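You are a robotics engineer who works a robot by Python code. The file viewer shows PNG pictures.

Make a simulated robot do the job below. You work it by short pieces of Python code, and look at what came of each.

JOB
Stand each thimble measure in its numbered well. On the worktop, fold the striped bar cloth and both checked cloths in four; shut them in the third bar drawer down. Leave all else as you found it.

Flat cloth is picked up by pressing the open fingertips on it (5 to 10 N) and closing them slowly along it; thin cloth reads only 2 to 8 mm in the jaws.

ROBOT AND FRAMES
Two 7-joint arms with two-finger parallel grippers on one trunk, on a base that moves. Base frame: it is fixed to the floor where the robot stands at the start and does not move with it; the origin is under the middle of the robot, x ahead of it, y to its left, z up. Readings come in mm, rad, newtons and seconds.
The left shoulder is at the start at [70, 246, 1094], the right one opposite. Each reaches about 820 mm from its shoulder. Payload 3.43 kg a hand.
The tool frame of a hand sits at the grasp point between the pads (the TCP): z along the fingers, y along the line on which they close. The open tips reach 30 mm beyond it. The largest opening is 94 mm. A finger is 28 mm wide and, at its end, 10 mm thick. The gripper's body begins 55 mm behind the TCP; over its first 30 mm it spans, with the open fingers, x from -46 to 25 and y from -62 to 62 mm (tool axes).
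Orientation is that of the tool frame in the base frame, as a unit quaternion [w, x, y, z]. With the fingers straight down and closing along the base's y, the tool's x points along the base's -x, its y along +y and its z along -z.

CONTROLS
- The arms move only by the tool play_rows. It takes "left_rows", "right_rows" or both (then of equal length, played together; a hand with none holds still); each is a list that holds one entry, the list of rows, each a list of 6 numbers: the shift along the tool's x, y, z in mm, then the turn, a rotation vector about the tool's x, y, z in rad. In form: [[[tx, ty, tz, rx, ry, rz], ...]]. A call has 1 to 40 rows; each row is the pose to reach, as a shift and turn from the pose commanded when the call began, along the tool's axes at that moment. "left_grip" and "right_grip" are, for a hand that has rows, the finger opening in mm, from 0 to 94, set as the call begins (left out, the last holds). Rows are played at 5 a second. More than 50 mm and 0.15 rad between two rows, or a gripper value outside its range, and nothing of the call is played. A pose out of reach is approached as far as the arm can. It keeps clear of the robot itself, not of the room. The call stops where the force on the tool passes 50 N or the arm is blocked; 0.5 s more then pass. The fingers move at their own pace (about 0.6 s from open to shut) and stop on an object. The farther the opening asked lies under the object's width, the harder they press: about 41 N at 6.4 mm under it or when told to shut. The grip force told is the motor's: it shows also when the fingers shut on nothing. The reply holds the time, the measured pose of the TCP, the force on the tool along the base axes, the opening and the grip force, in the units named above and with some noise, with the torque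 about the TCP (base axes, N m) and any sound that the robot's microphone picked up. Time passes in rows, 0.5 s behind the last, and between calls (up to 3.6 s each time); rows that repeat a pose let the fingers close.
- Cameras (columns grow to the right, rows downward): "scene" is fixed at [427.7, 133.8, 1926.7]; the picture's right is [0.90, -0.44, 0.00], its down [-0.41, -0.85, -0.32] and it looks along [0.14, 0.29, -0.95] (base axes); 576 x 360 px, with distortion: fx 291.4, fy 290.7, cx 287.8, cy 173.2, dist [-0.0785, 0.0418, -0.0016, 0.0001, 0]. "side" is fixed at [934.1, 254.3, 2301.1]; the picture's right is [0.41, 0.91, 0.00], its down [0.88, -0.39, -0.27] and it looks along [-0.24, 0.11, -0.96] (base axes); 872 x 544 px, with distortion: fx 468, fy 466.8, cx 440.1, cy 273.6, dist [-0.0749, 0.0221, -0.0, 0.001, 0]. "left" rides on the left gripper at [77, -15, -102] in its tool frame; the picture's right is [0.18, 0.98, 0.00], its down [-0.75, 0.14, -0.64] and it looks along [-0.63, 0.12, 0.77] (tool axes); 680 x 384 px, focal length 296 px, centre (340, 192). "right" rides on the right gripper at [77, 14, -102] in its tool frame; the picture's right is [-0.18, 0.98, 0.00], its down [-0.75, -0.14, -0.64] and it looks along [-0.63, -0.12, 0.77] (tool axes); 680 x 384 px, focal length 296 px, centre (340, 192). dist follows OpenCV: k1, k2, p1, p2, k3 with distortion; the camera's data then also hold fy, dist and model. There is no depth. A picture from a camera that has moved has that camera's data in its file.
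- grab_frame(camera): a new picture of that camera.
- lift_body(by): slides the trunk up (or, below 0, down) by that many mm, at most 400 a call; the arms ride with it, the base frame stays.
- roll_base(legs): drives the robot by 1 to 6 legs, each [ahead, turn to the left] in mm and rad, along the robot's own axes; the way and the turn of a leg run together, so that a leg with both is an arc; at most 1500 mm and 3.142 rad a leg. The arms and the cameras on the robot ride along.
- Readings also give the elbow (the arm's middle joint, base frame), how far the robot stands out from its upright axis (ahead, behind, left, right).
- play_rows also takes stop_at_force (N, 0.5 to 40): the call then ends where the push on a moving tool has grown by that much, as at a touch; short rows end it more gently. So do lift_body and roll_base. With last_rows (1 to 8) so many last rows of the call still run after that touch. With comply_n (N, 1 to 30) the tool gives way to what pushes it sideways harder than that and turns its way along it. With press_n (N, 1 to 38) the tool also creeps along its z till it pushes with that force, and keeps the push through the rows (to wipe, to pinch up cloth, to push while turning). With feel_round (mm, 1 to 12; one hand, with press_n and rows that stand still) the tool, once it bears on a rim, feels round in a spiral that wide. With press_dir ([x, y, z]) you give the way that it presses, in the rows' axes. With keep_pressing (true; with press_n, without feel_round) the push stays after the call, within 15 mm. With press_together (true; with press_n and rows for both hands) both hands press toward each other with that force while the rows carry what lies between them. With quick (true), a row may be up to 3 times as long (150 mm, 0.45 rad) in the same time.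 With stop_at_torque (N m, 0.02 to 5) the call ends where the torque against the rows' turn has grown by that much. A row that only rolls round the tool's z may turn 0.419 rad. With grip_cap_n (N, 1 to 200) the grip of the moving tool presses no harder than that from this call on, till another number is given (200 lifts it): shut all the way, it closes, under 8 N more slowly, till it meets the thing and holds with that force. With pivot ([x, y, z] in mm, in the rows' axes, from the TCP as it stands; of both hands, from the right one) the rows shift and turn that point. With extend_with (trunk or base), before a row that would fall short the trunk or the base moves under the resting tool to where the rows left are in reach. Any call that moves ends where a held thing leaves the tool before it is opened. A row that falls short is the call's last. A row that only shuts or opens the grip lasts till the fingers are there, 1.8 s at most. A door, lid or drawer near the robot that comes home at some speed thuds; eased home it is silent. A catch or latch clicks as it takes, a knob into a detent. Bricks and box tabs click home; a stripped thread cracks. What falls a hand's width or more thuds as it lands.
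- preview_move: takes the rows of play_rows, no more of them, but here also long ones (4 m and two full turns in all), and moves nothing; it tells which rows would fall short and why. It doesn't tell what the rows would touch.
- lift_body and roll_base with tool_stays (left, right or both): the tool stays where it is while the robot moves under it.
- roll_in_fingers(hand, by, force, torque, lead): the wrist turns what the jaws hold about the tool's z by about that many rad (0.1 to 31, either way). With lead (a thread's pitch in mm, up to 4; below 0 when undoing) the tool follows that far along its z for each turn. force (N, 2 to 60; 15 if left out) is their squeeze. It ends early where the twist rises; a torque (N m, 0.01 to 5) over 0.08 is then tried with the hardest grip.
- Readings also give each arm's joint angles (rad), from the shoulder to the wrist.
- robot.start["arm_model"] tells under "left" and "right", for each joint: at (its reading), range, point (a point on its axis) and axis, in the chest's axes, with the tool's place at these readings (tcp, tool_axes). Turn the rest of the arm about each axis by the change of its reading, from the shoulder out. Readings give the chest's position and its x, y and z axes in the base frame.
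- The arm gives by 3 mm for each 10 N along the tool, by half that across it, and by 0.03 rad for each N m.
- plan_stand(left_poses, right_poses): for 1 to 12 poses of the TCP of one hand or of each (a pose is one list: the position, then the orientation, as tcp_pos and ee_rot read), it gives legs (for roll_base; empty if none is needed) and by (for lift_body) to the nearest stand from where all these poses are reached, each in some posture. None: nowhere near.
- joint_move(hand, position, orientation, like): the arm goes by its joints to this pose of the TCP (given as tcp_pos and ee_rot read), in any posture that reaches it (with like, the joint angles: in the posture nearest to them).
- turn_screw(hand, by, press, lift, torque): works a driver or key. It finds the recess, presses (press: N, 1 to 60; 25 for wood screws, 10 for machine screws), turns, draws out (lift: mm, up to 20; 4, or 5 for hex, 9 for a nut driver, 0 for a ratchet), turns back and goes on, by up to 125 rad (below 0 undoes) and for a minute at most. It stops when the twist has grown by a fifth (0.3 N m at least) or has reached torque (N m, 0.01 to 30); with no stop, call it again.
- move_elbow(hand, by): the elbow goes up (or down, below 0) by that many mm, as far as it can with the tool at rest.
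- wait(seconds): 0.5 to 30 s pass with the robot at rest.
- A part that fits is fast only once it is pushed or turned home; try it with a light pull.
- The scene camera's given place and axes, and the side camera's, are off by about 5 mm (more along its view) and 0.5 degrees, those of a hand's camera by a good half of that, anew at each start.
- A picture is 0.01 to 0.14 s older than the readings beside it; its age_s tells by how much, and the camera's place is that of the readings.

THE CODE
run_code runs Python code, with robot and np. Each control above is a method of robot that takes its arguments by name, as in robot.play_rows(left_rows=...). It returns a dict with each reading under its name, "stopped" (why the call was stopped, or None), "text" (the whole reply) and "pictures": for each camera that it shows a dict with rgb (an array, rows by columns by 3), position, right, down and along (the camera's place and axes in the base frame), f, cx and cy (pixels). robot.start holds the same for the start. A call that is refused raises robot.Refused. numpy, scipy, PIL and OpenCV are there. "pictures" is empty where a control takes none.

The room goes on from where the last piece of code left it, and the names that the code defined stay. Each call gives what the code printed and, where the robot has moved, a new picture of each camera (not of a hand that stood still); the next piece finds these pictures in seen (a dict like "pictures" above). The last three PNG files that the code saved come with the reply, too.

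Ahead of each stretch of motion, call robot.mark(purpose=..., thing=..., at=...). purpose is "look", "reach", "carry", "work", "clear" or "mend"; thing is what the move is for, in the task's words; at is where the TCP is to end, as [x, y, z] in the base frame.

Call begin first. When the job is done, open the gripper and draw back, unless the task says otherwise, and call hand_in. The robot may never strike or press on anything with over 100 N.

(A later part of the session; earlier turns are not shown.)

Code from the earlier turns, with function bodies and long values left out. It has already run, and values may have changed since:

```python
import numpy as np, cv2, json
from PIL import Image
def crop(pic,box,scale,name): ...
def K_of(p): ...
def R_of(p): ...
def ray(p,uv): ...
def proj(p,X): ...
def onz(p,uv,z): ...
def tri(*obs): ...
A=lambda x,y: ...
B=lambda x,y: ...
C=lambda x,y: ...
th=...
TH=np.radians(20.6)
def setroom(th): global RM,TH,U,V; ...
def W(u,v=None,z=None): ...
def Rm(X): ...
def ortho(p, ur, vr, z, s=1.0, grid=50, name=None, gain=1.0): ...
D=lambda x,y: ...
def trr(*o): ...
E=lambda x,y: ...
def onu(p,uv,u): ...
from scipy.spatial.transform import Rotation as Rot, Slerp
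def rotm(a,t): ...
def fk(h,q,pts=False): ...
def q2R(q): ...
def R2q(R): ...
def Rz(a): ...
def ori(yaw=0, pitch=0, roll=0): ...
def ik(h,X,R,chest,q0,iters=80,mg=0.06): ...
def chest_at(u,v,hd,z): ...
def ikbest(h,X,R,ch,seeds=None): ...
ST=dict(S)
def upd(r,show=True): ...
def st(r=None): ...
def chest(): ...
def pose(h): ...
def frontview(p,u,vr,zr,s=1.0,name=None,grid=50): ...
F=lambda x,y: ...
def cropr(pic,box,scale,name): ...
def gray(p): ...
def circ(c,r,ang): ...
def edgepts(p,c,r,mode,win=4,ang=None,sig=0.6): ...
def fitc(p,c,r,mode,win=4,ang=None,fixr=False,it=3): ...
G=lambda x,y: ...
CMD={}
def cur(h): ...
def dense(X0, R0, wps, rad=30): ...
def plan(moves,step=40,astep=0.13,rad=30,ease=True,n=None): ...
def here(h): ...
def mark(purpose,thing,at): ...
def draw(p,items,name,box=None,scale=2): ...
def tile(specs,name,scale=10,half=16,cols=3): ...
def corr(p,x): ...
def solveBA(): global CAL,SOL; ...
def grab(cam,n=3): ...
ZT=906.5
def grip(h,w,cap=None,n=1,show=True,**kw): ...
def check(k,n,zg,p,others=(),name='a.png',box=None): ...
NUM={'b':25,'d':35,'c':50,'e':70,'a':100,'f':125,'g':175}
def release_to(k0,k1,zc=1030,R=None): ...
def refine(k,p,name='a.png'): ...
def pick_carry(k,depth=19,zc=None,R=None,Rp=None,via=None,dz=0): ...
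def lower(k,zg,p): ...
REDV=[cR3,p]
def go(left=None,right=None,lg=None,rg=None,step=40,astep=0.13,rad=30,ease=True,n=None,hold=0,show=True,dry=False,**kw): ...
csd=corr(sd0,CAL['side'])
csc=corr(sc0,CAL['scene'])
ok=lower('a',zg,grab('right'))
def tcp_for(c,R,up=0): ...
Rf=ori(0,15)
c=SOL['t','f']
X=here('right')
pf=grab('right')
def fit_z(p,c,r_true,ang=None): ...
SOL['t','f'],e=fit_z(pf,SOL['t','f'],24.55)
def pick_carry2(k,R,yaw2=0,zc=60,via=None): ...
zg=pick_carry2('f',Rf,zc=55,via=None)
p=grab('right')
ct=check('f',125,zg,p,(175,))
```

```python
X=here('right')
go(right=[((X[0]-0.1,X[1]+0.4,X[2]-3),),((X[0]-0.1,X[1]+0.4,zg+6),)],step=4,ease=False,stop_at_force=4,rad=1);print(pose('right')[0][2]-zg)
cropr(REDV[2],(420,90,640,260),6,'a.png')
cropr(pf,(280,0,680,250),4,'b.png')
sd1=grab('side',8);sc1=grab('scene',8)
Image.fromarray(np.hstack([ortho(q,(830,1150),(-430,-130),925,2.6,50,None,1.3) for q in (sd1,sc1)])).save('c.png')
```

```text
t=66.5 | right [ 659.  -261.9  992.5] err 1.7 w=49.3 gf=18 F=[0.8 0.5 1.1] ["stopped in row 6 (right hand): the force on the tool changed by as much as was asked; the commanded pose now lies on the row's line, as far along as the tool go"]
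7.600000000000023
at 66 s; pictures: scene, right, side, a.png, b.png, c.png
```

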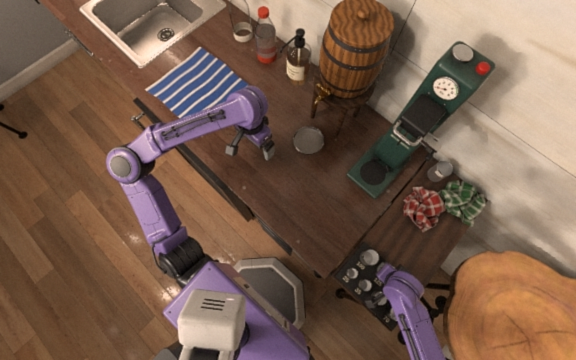

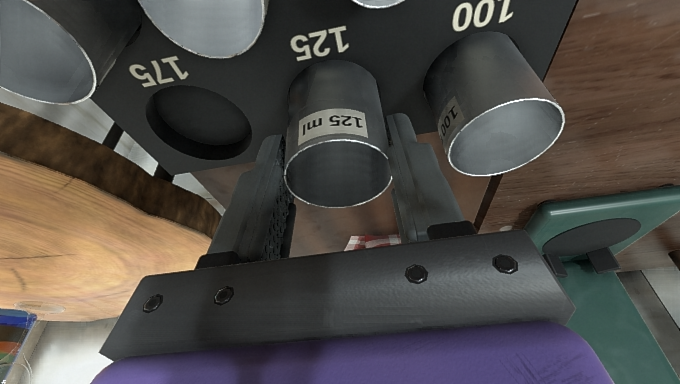

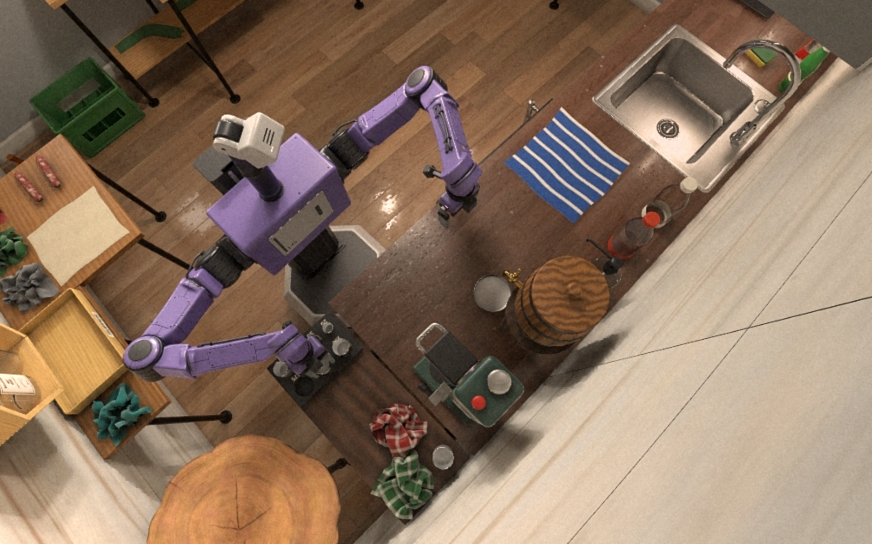

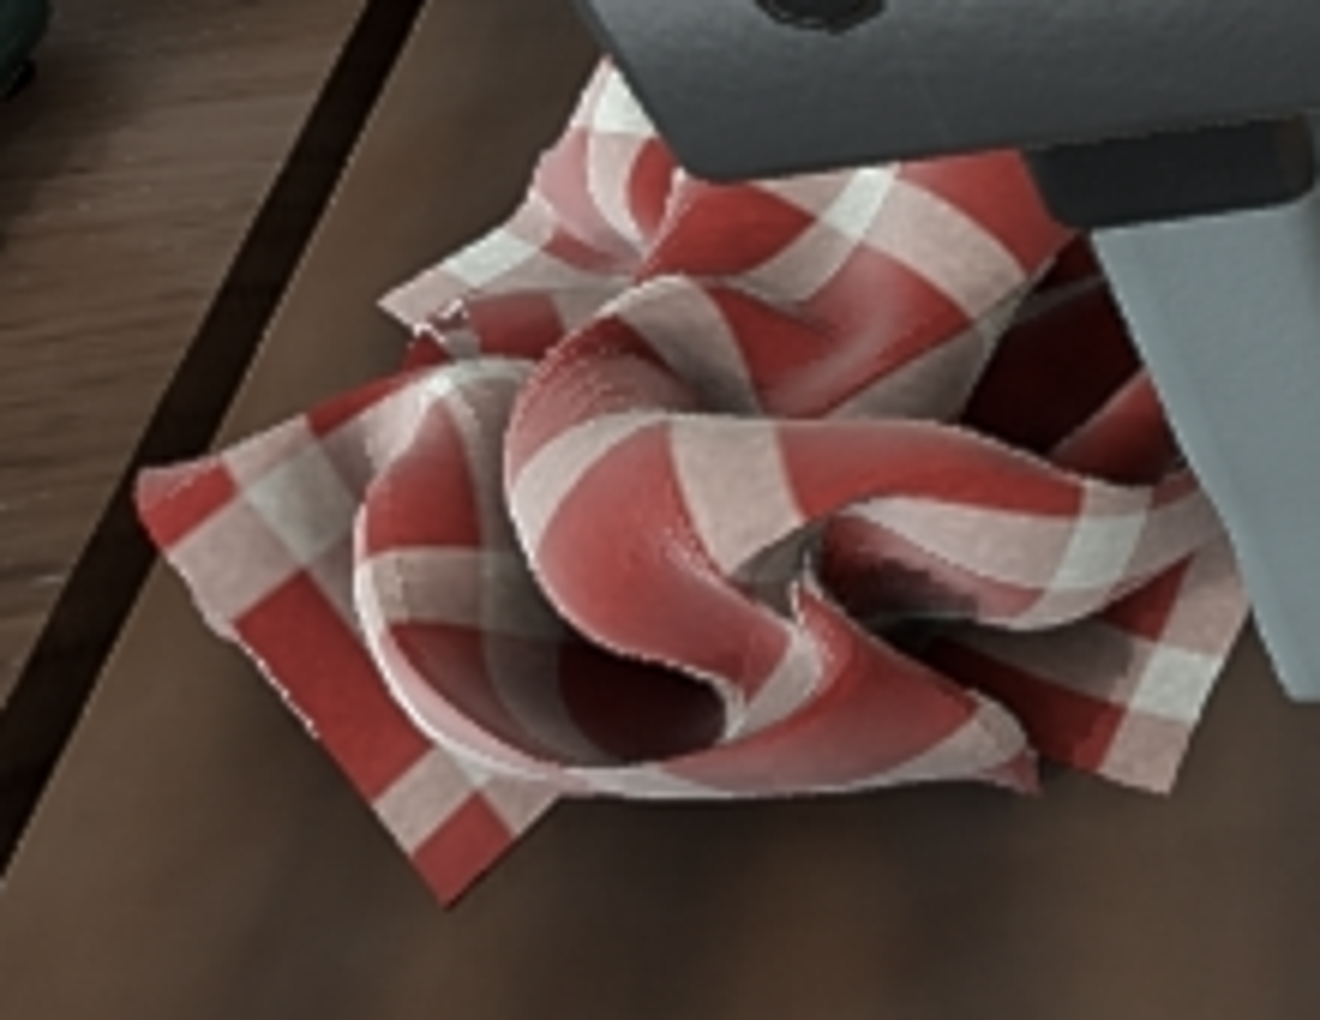

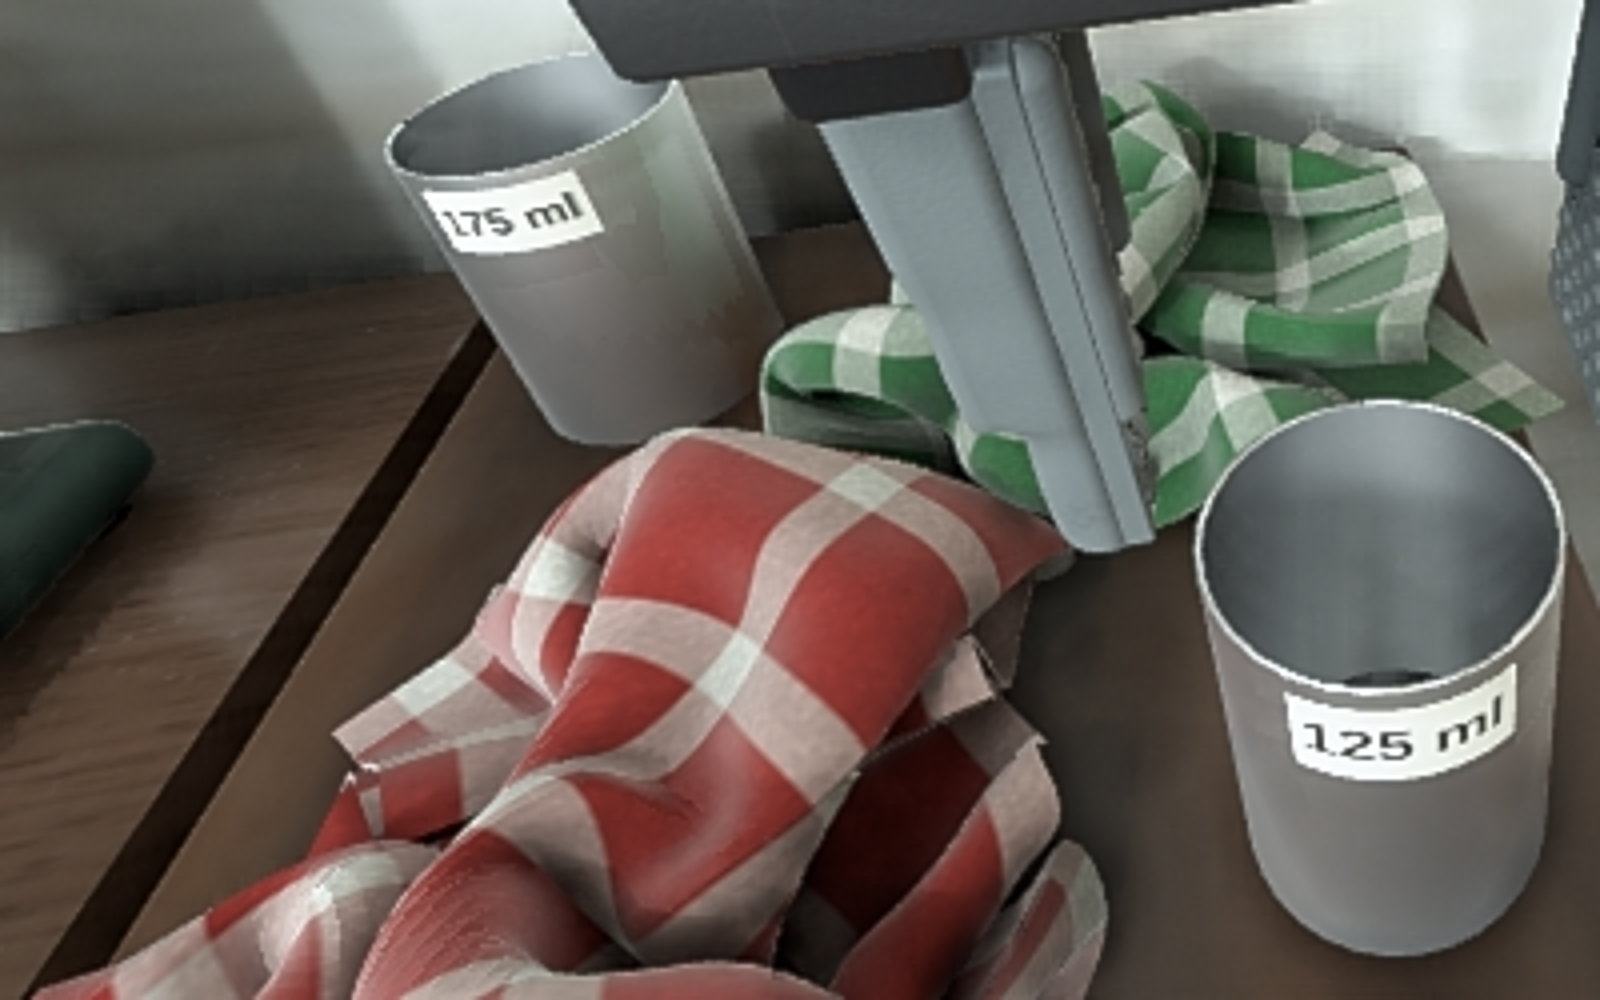

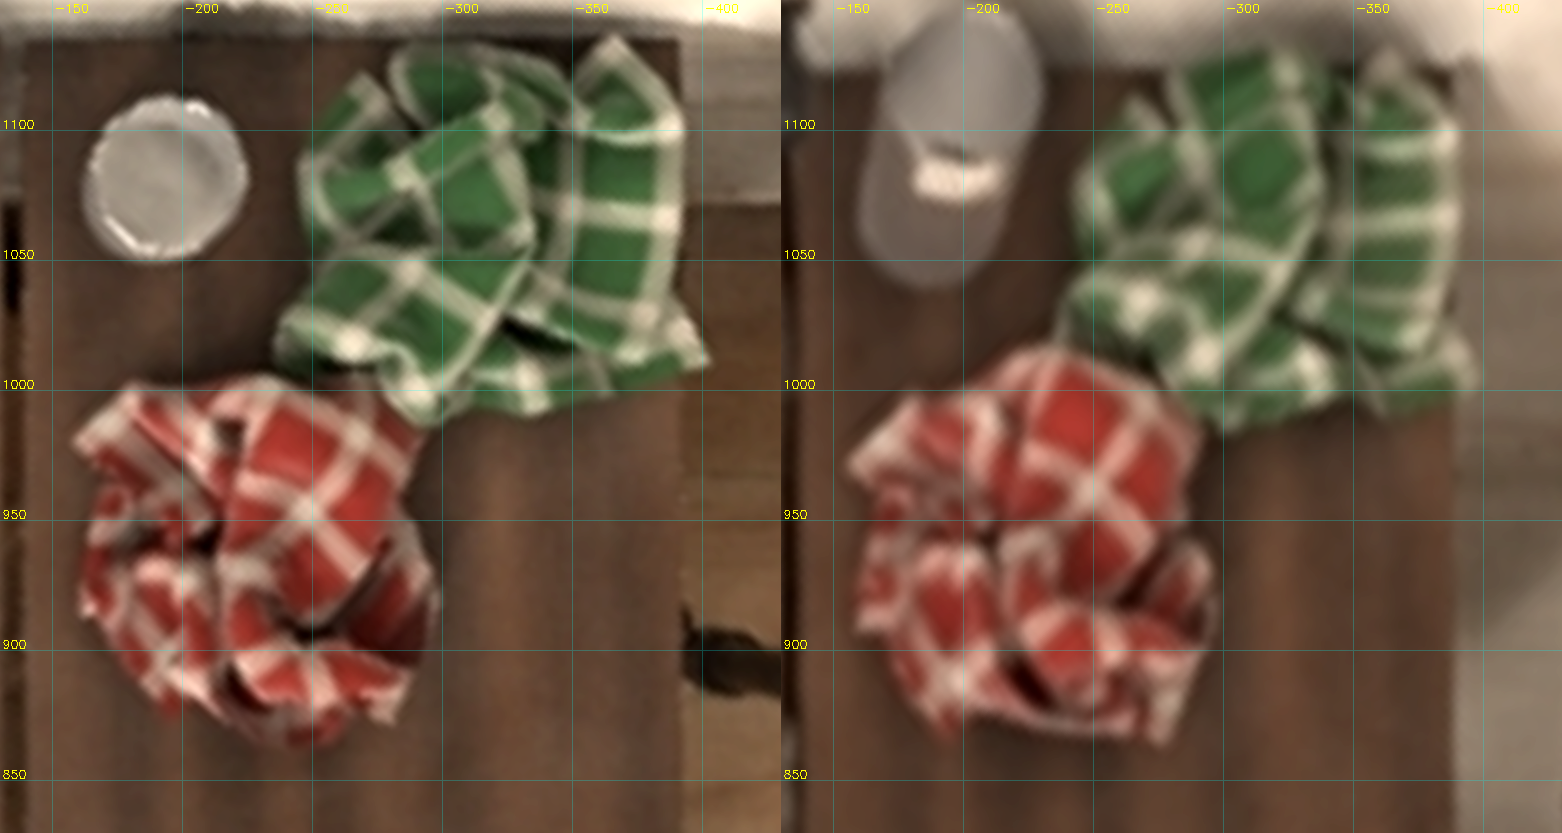

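```python
SOL['t','g'],e=fit_z(pf,SOL['t','g'],27.55,ang=np.radians(np.linspace(40,250,40)));print(SOL['t','g'],e)
c=SOL['t','g'];w=SOL['w',175]
for hd in (26,30,34):
  for pt in (20,25):
    ch=chest_at(212.8,-35.5,hd,1094.4);Rg=ori(8,pt);T=tcp_for(c,Rg);o=[]
    for X,R in [(T,Rg),(T+[0,0,50],Rg),(T+[-20,0,80],Rg),((1010,-390,930),ori(-15,15))]+[(np.r_[w[:2],0]+Rz(np.radians(y))@(T-np.r_[c[:2],0])+[0,0,dz],Rz(np.radians(y))@Rg) for y in (30,45) for dz in (7,60)]:
        o.append(round(ikbest('right',W(X),R,ch)[1]))
    print(hd,pt,o)
```

```text
[1076.63 -190.76  984.05   27.55] 0.2018797558100882
26 20 [0, 8, 0, 0, 0, 0, 0, 0]
26 25 [0, 0, 0, 0, 0, 0, 0, 0]
30 20 [0, 0, 0, 0, 0, 0, 0, 0]
30 25 [0, 0, 0, 0, 14, 0, 5, 0]
34 20 [0, 0, 0, 0, 18, 0, 13, 0]
34 25 [0, 0, 0, 0, 37, 0, 24, 0]
at 66 s; pictures: none, as the robot has not moved
```

```python
X=here('right');Rg=ori(12,24);T=tcp_for(c,Rg)
mark('clear','125 ml thimble measure',X);grip('right',ST['right_width']+9,show=False)
mark('reach','175 ml thimble measure',T+[-5,0,48])
go(right=[((X[0],X[1],1055),),((860,-250,1075),Rg)])
r=robot.roll_base(legs=[[0,0.45]],tool_stays='right');upd(r);print(r['robot x, y, heading'],Rm(r['chest position']),np.degrees(np.arctan2(r['chest axes'][0][1],r['chest axes'][0][0])-TH))
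CMD.clear()
go(right=[(T+[-50,-10,65],Rg),(T+[-5,0,48],),(T,)],dry=True);
```

```text
t=69.2 | right [ 860.4 -249.4 1074.8] err 0.8 w=58.2 gf=0 F=[-0.5  1.3 -0.1] 
t=73.8 stop=None
 left room [ 460.6  444.4 1161.2] w=94.1 gf=0 F=[ 0.1 -0.3 -0.1] q=[ 2.66  0.97  0.96  1.69 -0.12 -2.32  1.48]
 right room [ 861.  -248.1 1074.8] w=58.2 gf=0 F=[0.  2.  0.6] q=[ 2.59  1.57  0.99  1.84 -1.   -2.    1.19]
[212.4, 42.2, 0.85] [ 213.3  -35.5 1093.6] 28.17041783563169
every row is in reach
at 74 s; pictures: scene, right, left, side
```

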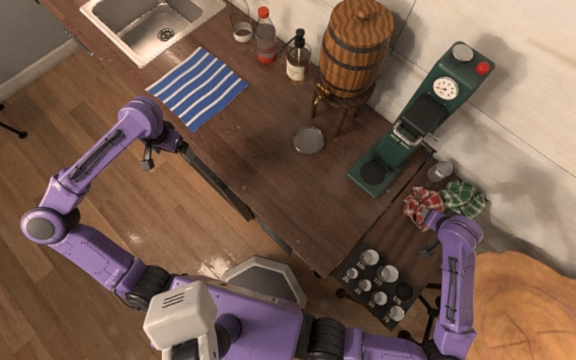

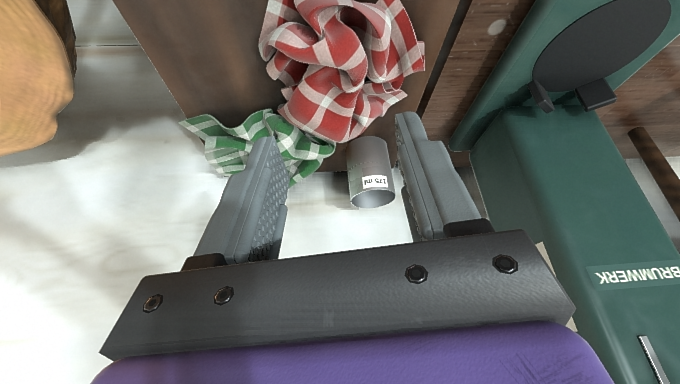

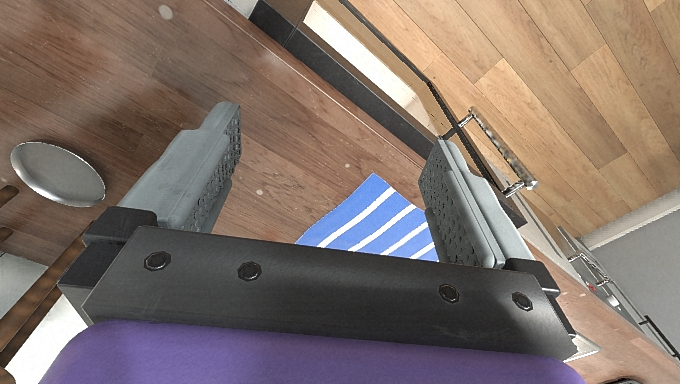

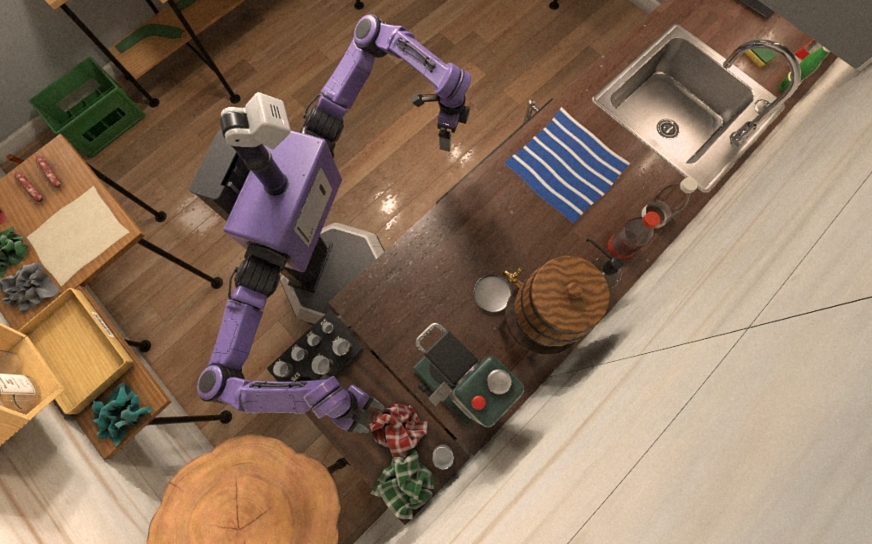

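```python
pg0=grab('right');Lf=grab('left')
print(Rot.from_matrix(pose('right')[1]@Rg.T).as_rotvec())
go(right=[(T+[-50,-10,65],Rg),(T+[-5,0,48],)],rg=70,step=32)
pg=grab('right')
print(Rot.from_matrix(pose('right')[1]@Rg.T).as_rotvec())
cc,e=fit_z(pg,SOL['t','g'],27.55);print(cc,e);SOL['t','g']=cc
ct,rt=refine('g',pg)
```

```text
[ 0.   -0.    0.01]
t=76.0 | right [1063.6 -192.6 1040. ] err 0.7 w=70.1 gf=0 F=[-0.2  1.1  0.4] 
[ 0.   -0.    0.01]
[1076.85 -190.19  985.47   27.55] 0.10244233242227274
g was [1076.85 -190.19  985.47   27.55] now [1076.87 -190.18  985.47] r 27.54 e 0.10
at 76 s; pictures: scene, right, side, a.png
```

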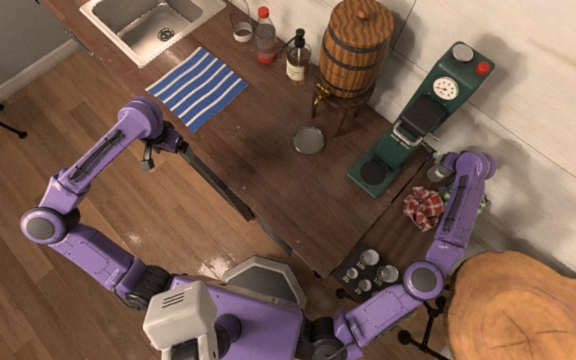

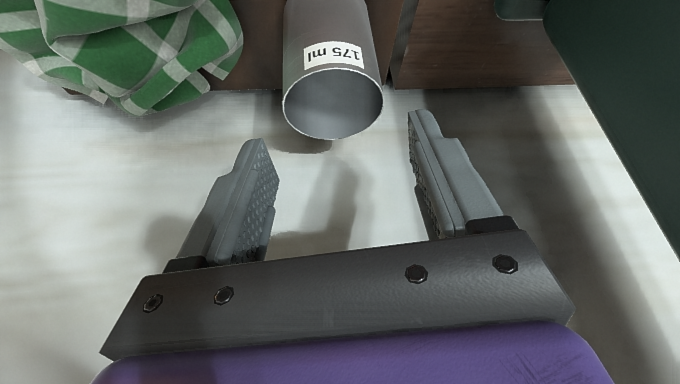

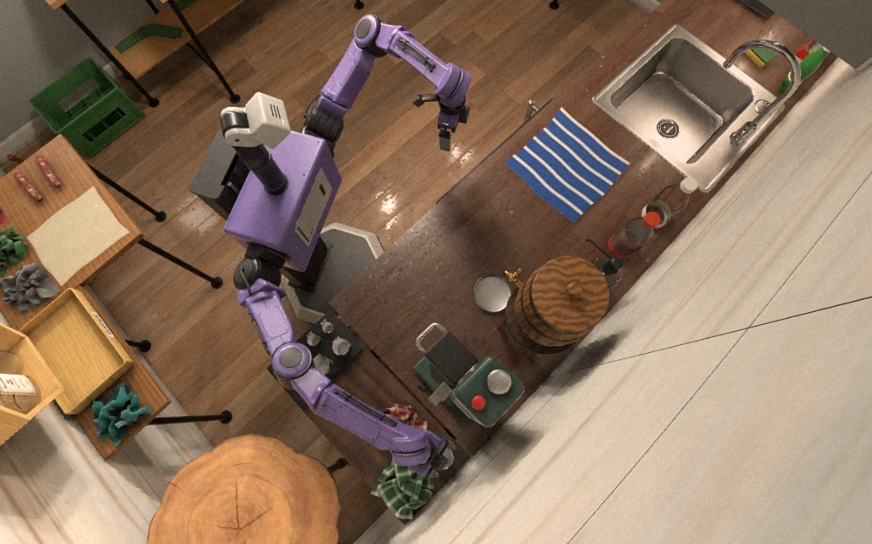

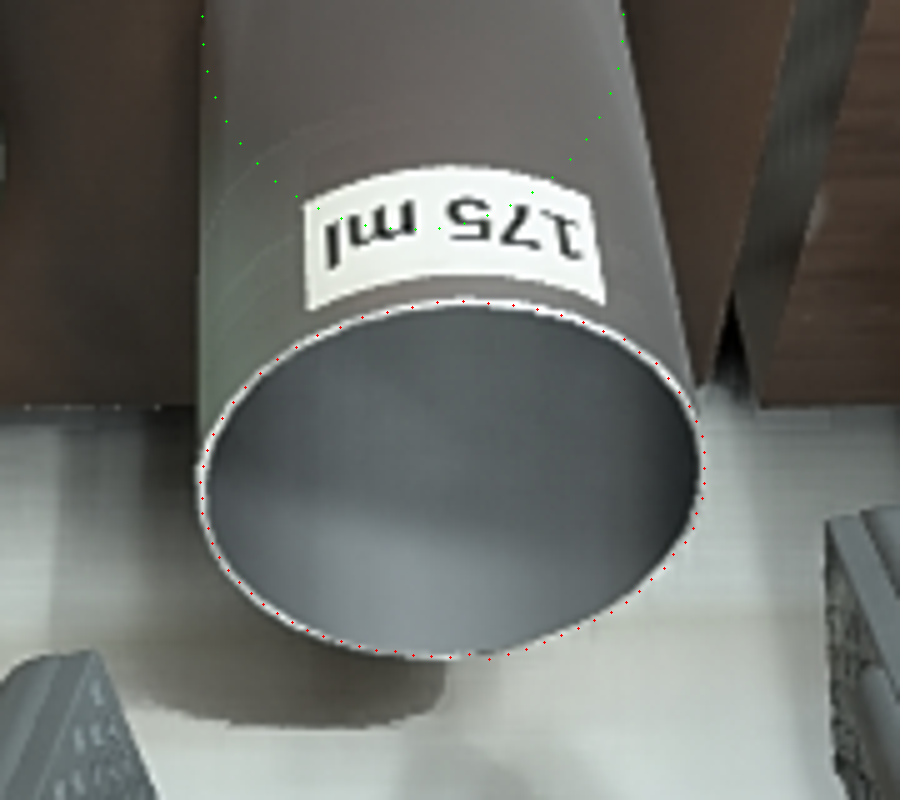

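```python
c=SOL['t','g'];T=tcp_for(c,Rg);Q=Rz(np.radians(30));Tp=np.r_[w[:2],0]+Q@(T-np.r_[c[:2],0])
via=[((800,-335,T[2]+78),Rz(np.radians(18))@Rg)]
go(right=[(T,Rg),(T+[0,0,78],)]+via+[(Tp+[0,0,78],Q@Rg),(Tp+[0,0,7],)],dry=True)
zg=pick_carry2('g',Rg,yaw2=30,zc=78,via=via)
p=grab('right');ct=check('g',175,zg,p,(),box=(240,0,440,220));
```

```text
every row is in reach
t=77.4 | right [1068.4 -191.9  992.5] err 0.5 w=70.1 gf=0 F=[-0.2  0.9  0.3] 
grip right t=78.6 None [1068.7 -191.9  993.1] 54.4 16.5 [0.2 1.3 1. ]
t=82.2 | right [ 657.7 -349.  1021.5] err 0.4 w=54.4 gf=16 F=[ 0.3  1.2 -0.2] 
tcp [ 657.66 -349.01 1021.5 ] rim [ 663.25 -343.81 1013.87] r 27.30 e 0.13 well [ 663.92 -343.72  929.79   29.04]
 own well off [0.51 2.6 ] 0.1084822594930337
at 82 s; pictures: scene, right, side, a.png
```

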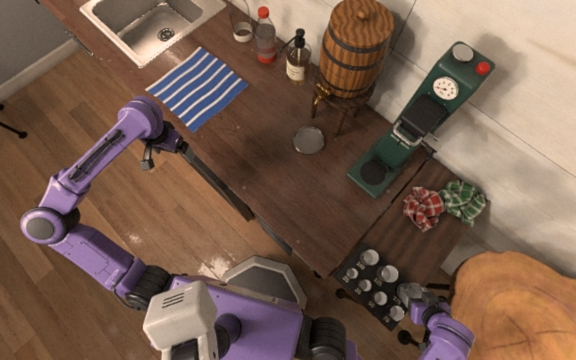

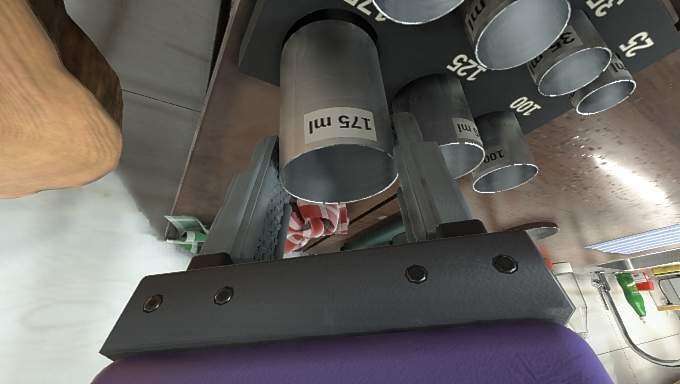

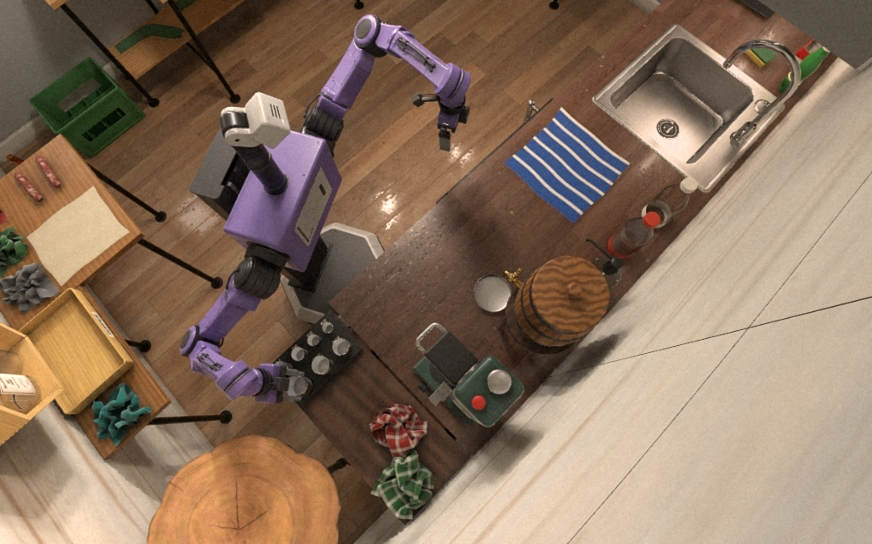

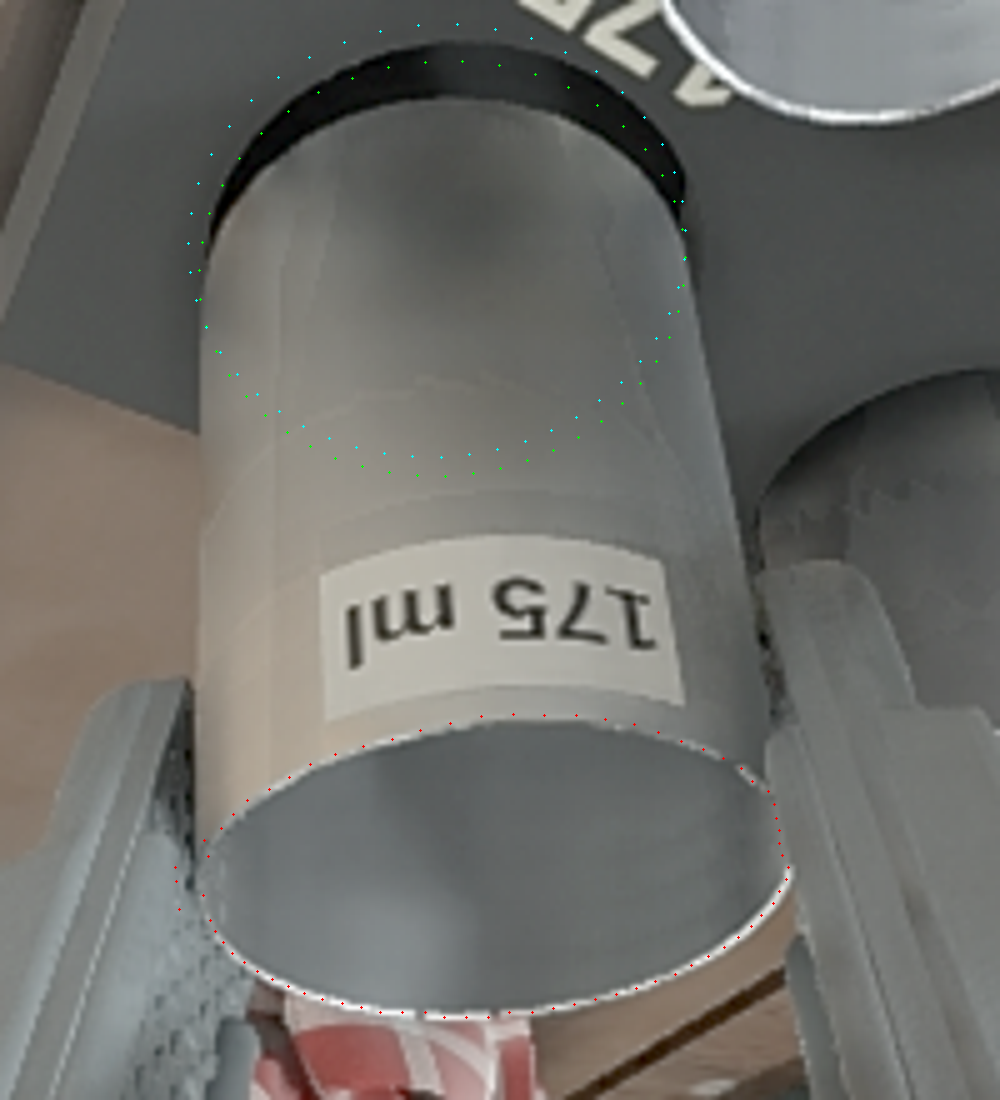

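```python
aa=np.radians(np.linspace(222-70,222+70,40))
cw,_,e1,uv1=fitc(p,(664.4,-341.1,929.8),29.04,'up',win=2.0,ang=aa,fixr=True)
zb=ZT+1021.5-zg
cb,_,e2,uv2=fitc(p,(666.0,-340.8,zb),27.3,'down',win=2.0,ang=aa,fixr=True)
print(cw,e1,cb,e2,zg)
# rim with free height
print(fit_z(p,ct,27.55))
for k,n in (('f',125),('a',100),('c',50),('d',35),('b',25)):
    s=SOL['t',k];cc,r_,e,uv=fitc(p,(SOL['w',n][0],SOL['w',n][1]+2,s[2]+7.5),s[3],'ridge',win=4);print(n,(cc-SOL['w',n][:3])[:2],r_-s[3],e)
q=dict(p);q['rgb']=(255*(p['rgb']/255.)**0.6).astype(np.uint8)
draw(q,[(uv1,(0,255,255)),(uv2,(0,255,0))],'a.png',(260,0,400,90),9)
print(Rot.from_matrix(pose('right')[1]@(Q@Rg).T).as_rotvec()@RM*1000)
```

```text
[ 664.47 -341.14  929.8 ] 0.0022243626553812845 [ 665.73 -342.23  934.9 ] 0.19627692844240663 993.1
(array([ 664.23, -343.1 , 1013.22,   27.55]), 0.13058059904385466)
125 [0.3  2.61] 0.27021368161733506 0.3346571236905067
100 [0.78 4.22] 0.29305367774644253 0.12527401462567944
50 [0.85 2.86] 0.11969090661860449 0.10336415974079749
35 [0.29 4.94] 0.2925908354435478 0.09959369135947505
25 [0.29 3.14] 0.22047036330864955 0.08164210068157551
[ 1.33 -0.77  4.14]
at 82 s; pictures: a.png
```

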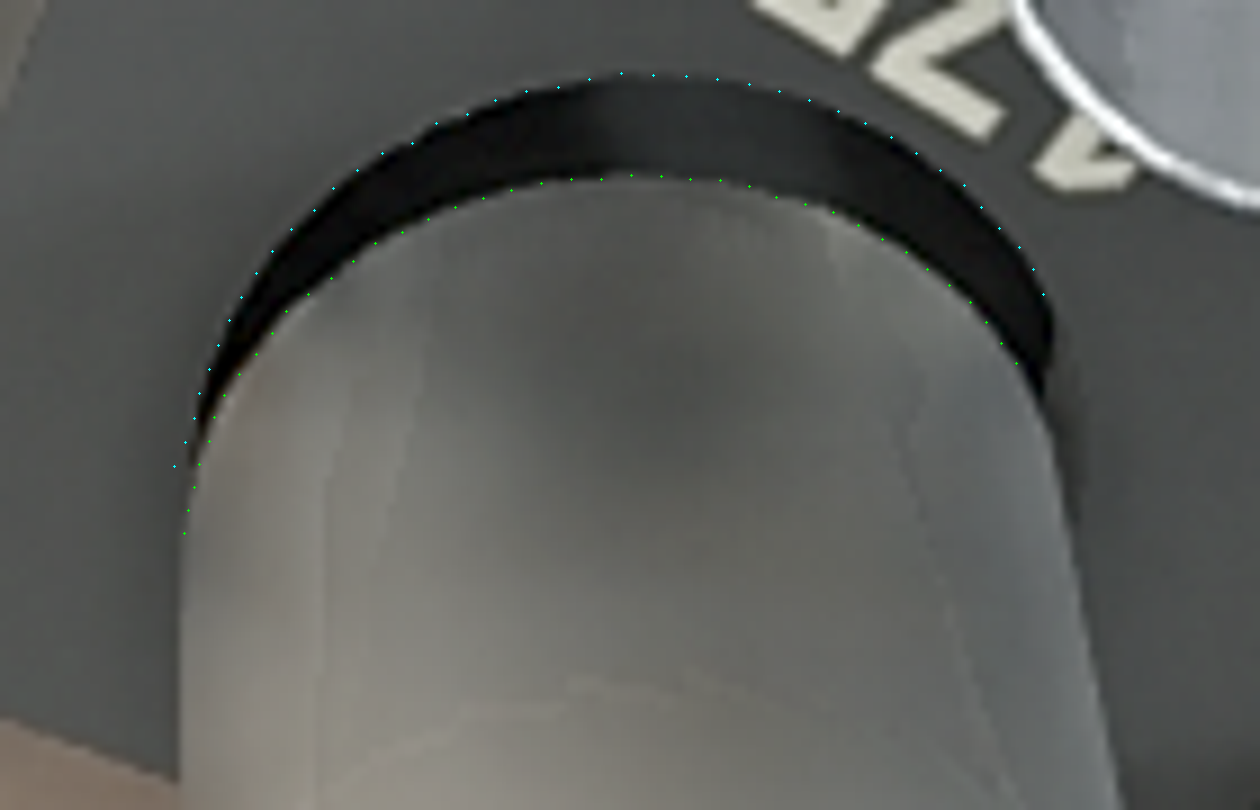

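```python
X=here('right');d=np.array([-1.1,1.3])
go(right=[((X[0]+d[0],X[1]+d[1],X[2]-2),),((X[0]+d[0],X[1]+d[1],zg+5.5),)],step=3.5,ease=False,stop_at_force=4,rad=1);print(pose('right')[0][2]-zg)
Hh=lambda x,y:(640-x/6-.5,260-y/6-.5)  # from the turned crop of REDV[2]
for nm,q in (('A',(446,908)),('B',(1170,793)),('C',(378,305))):print(nm,Rm(onz(REDV[2],Hh(*q),908)))
cropr(pg0,(170,0,440,200),6,'a.png')
cropr(pg,(0,0,270,130),5,'b.png')
```

```text
t=84.6 | right [ 656.9 -348.  1000.5] err 1.9 w=54.4 gf=17 F=[0.8 0.5 0.2] ["stopped in row 7 (right hand): the force on the tool changed by as much as was asked; the commanded pose now lies on the row's line, as far along as the tool go"]
7.399999999999977
A [ 871.  -196.5  908. ]
B [ 870.1 -282.2  908. ]
C [ 980.5 -156.9  908. ]
at 85 s; pictures: scene, right, side, a.png, b.png
```

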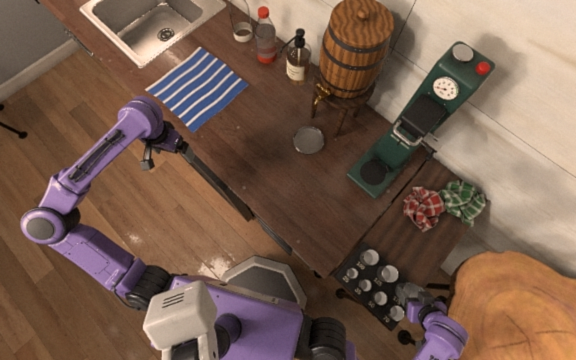

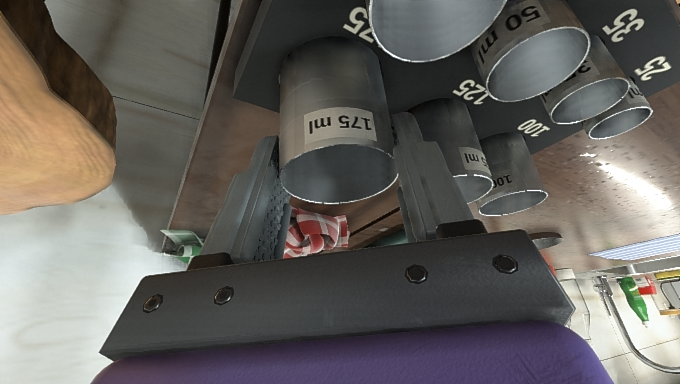

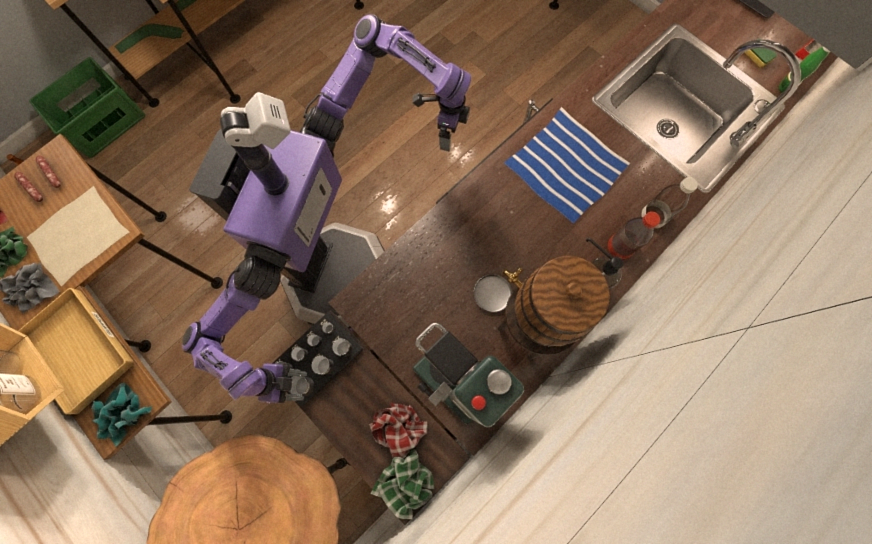

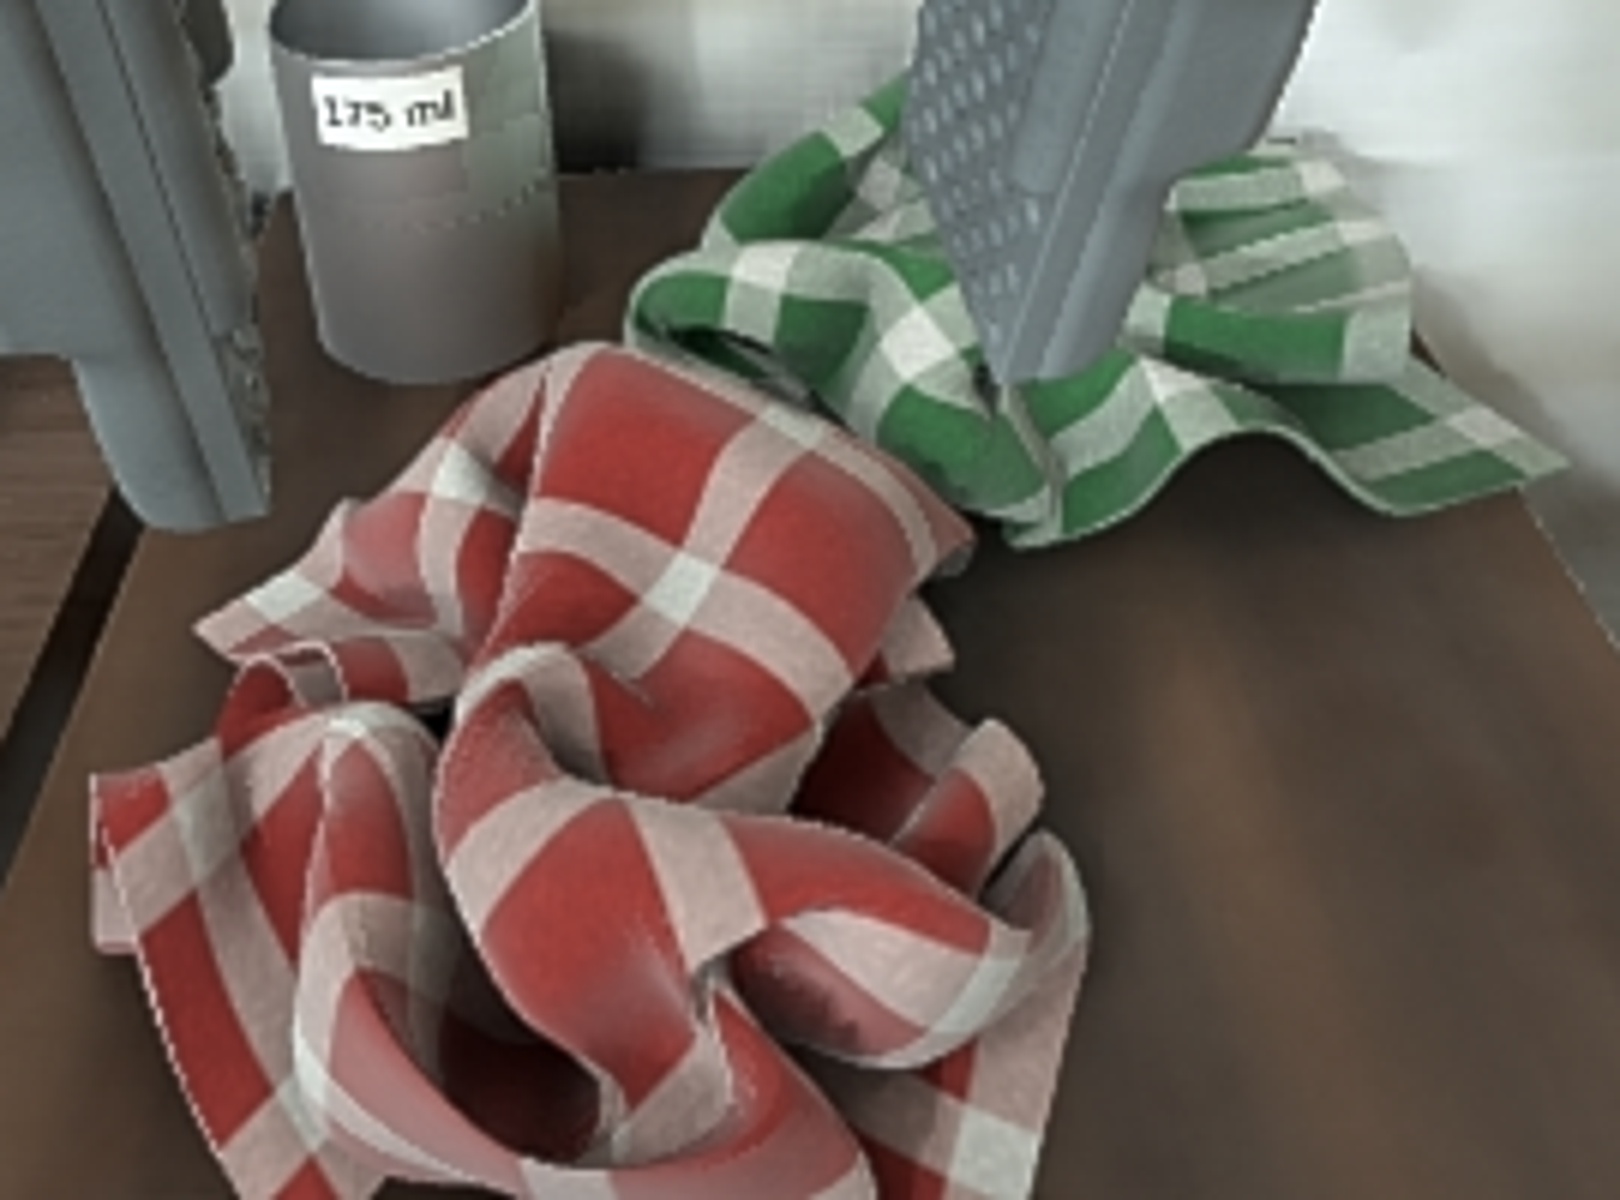

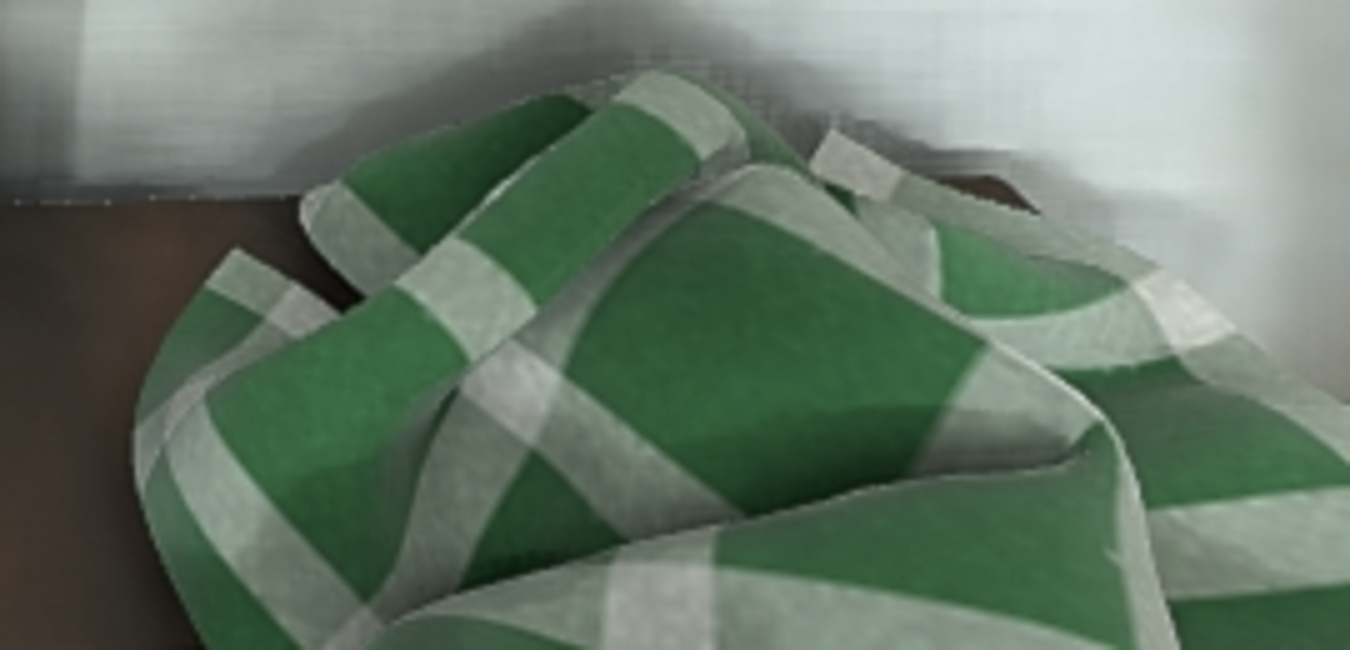

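```python
X=here('right')
mark('clear','175 ml thimble measure',X);grip('right',ST['right_width']+8,show=False)
Ra=ori(-50,0)
wp=[((X[0],X[1],1065),),((780,-270,1060),ori(-5,8)),((880,-186,1000),Ra)]
go(right=wp,dry=True)
mark('reach','red checked cloth',(880,-186,1000))
go(right=wp);pr=grab('right')
ortho(pr,(830,1000),(-300,-120),909,5,20,'a.png',1.2);
```

```text
every row is in reach
t=88.8 | right [ 880.1 -185.5 1000. ] err 0.5 w=62.4 gf=0 F=[ 0.   0.  -0.2]
at 89 s; pictures: scene, right, side, a.png
```

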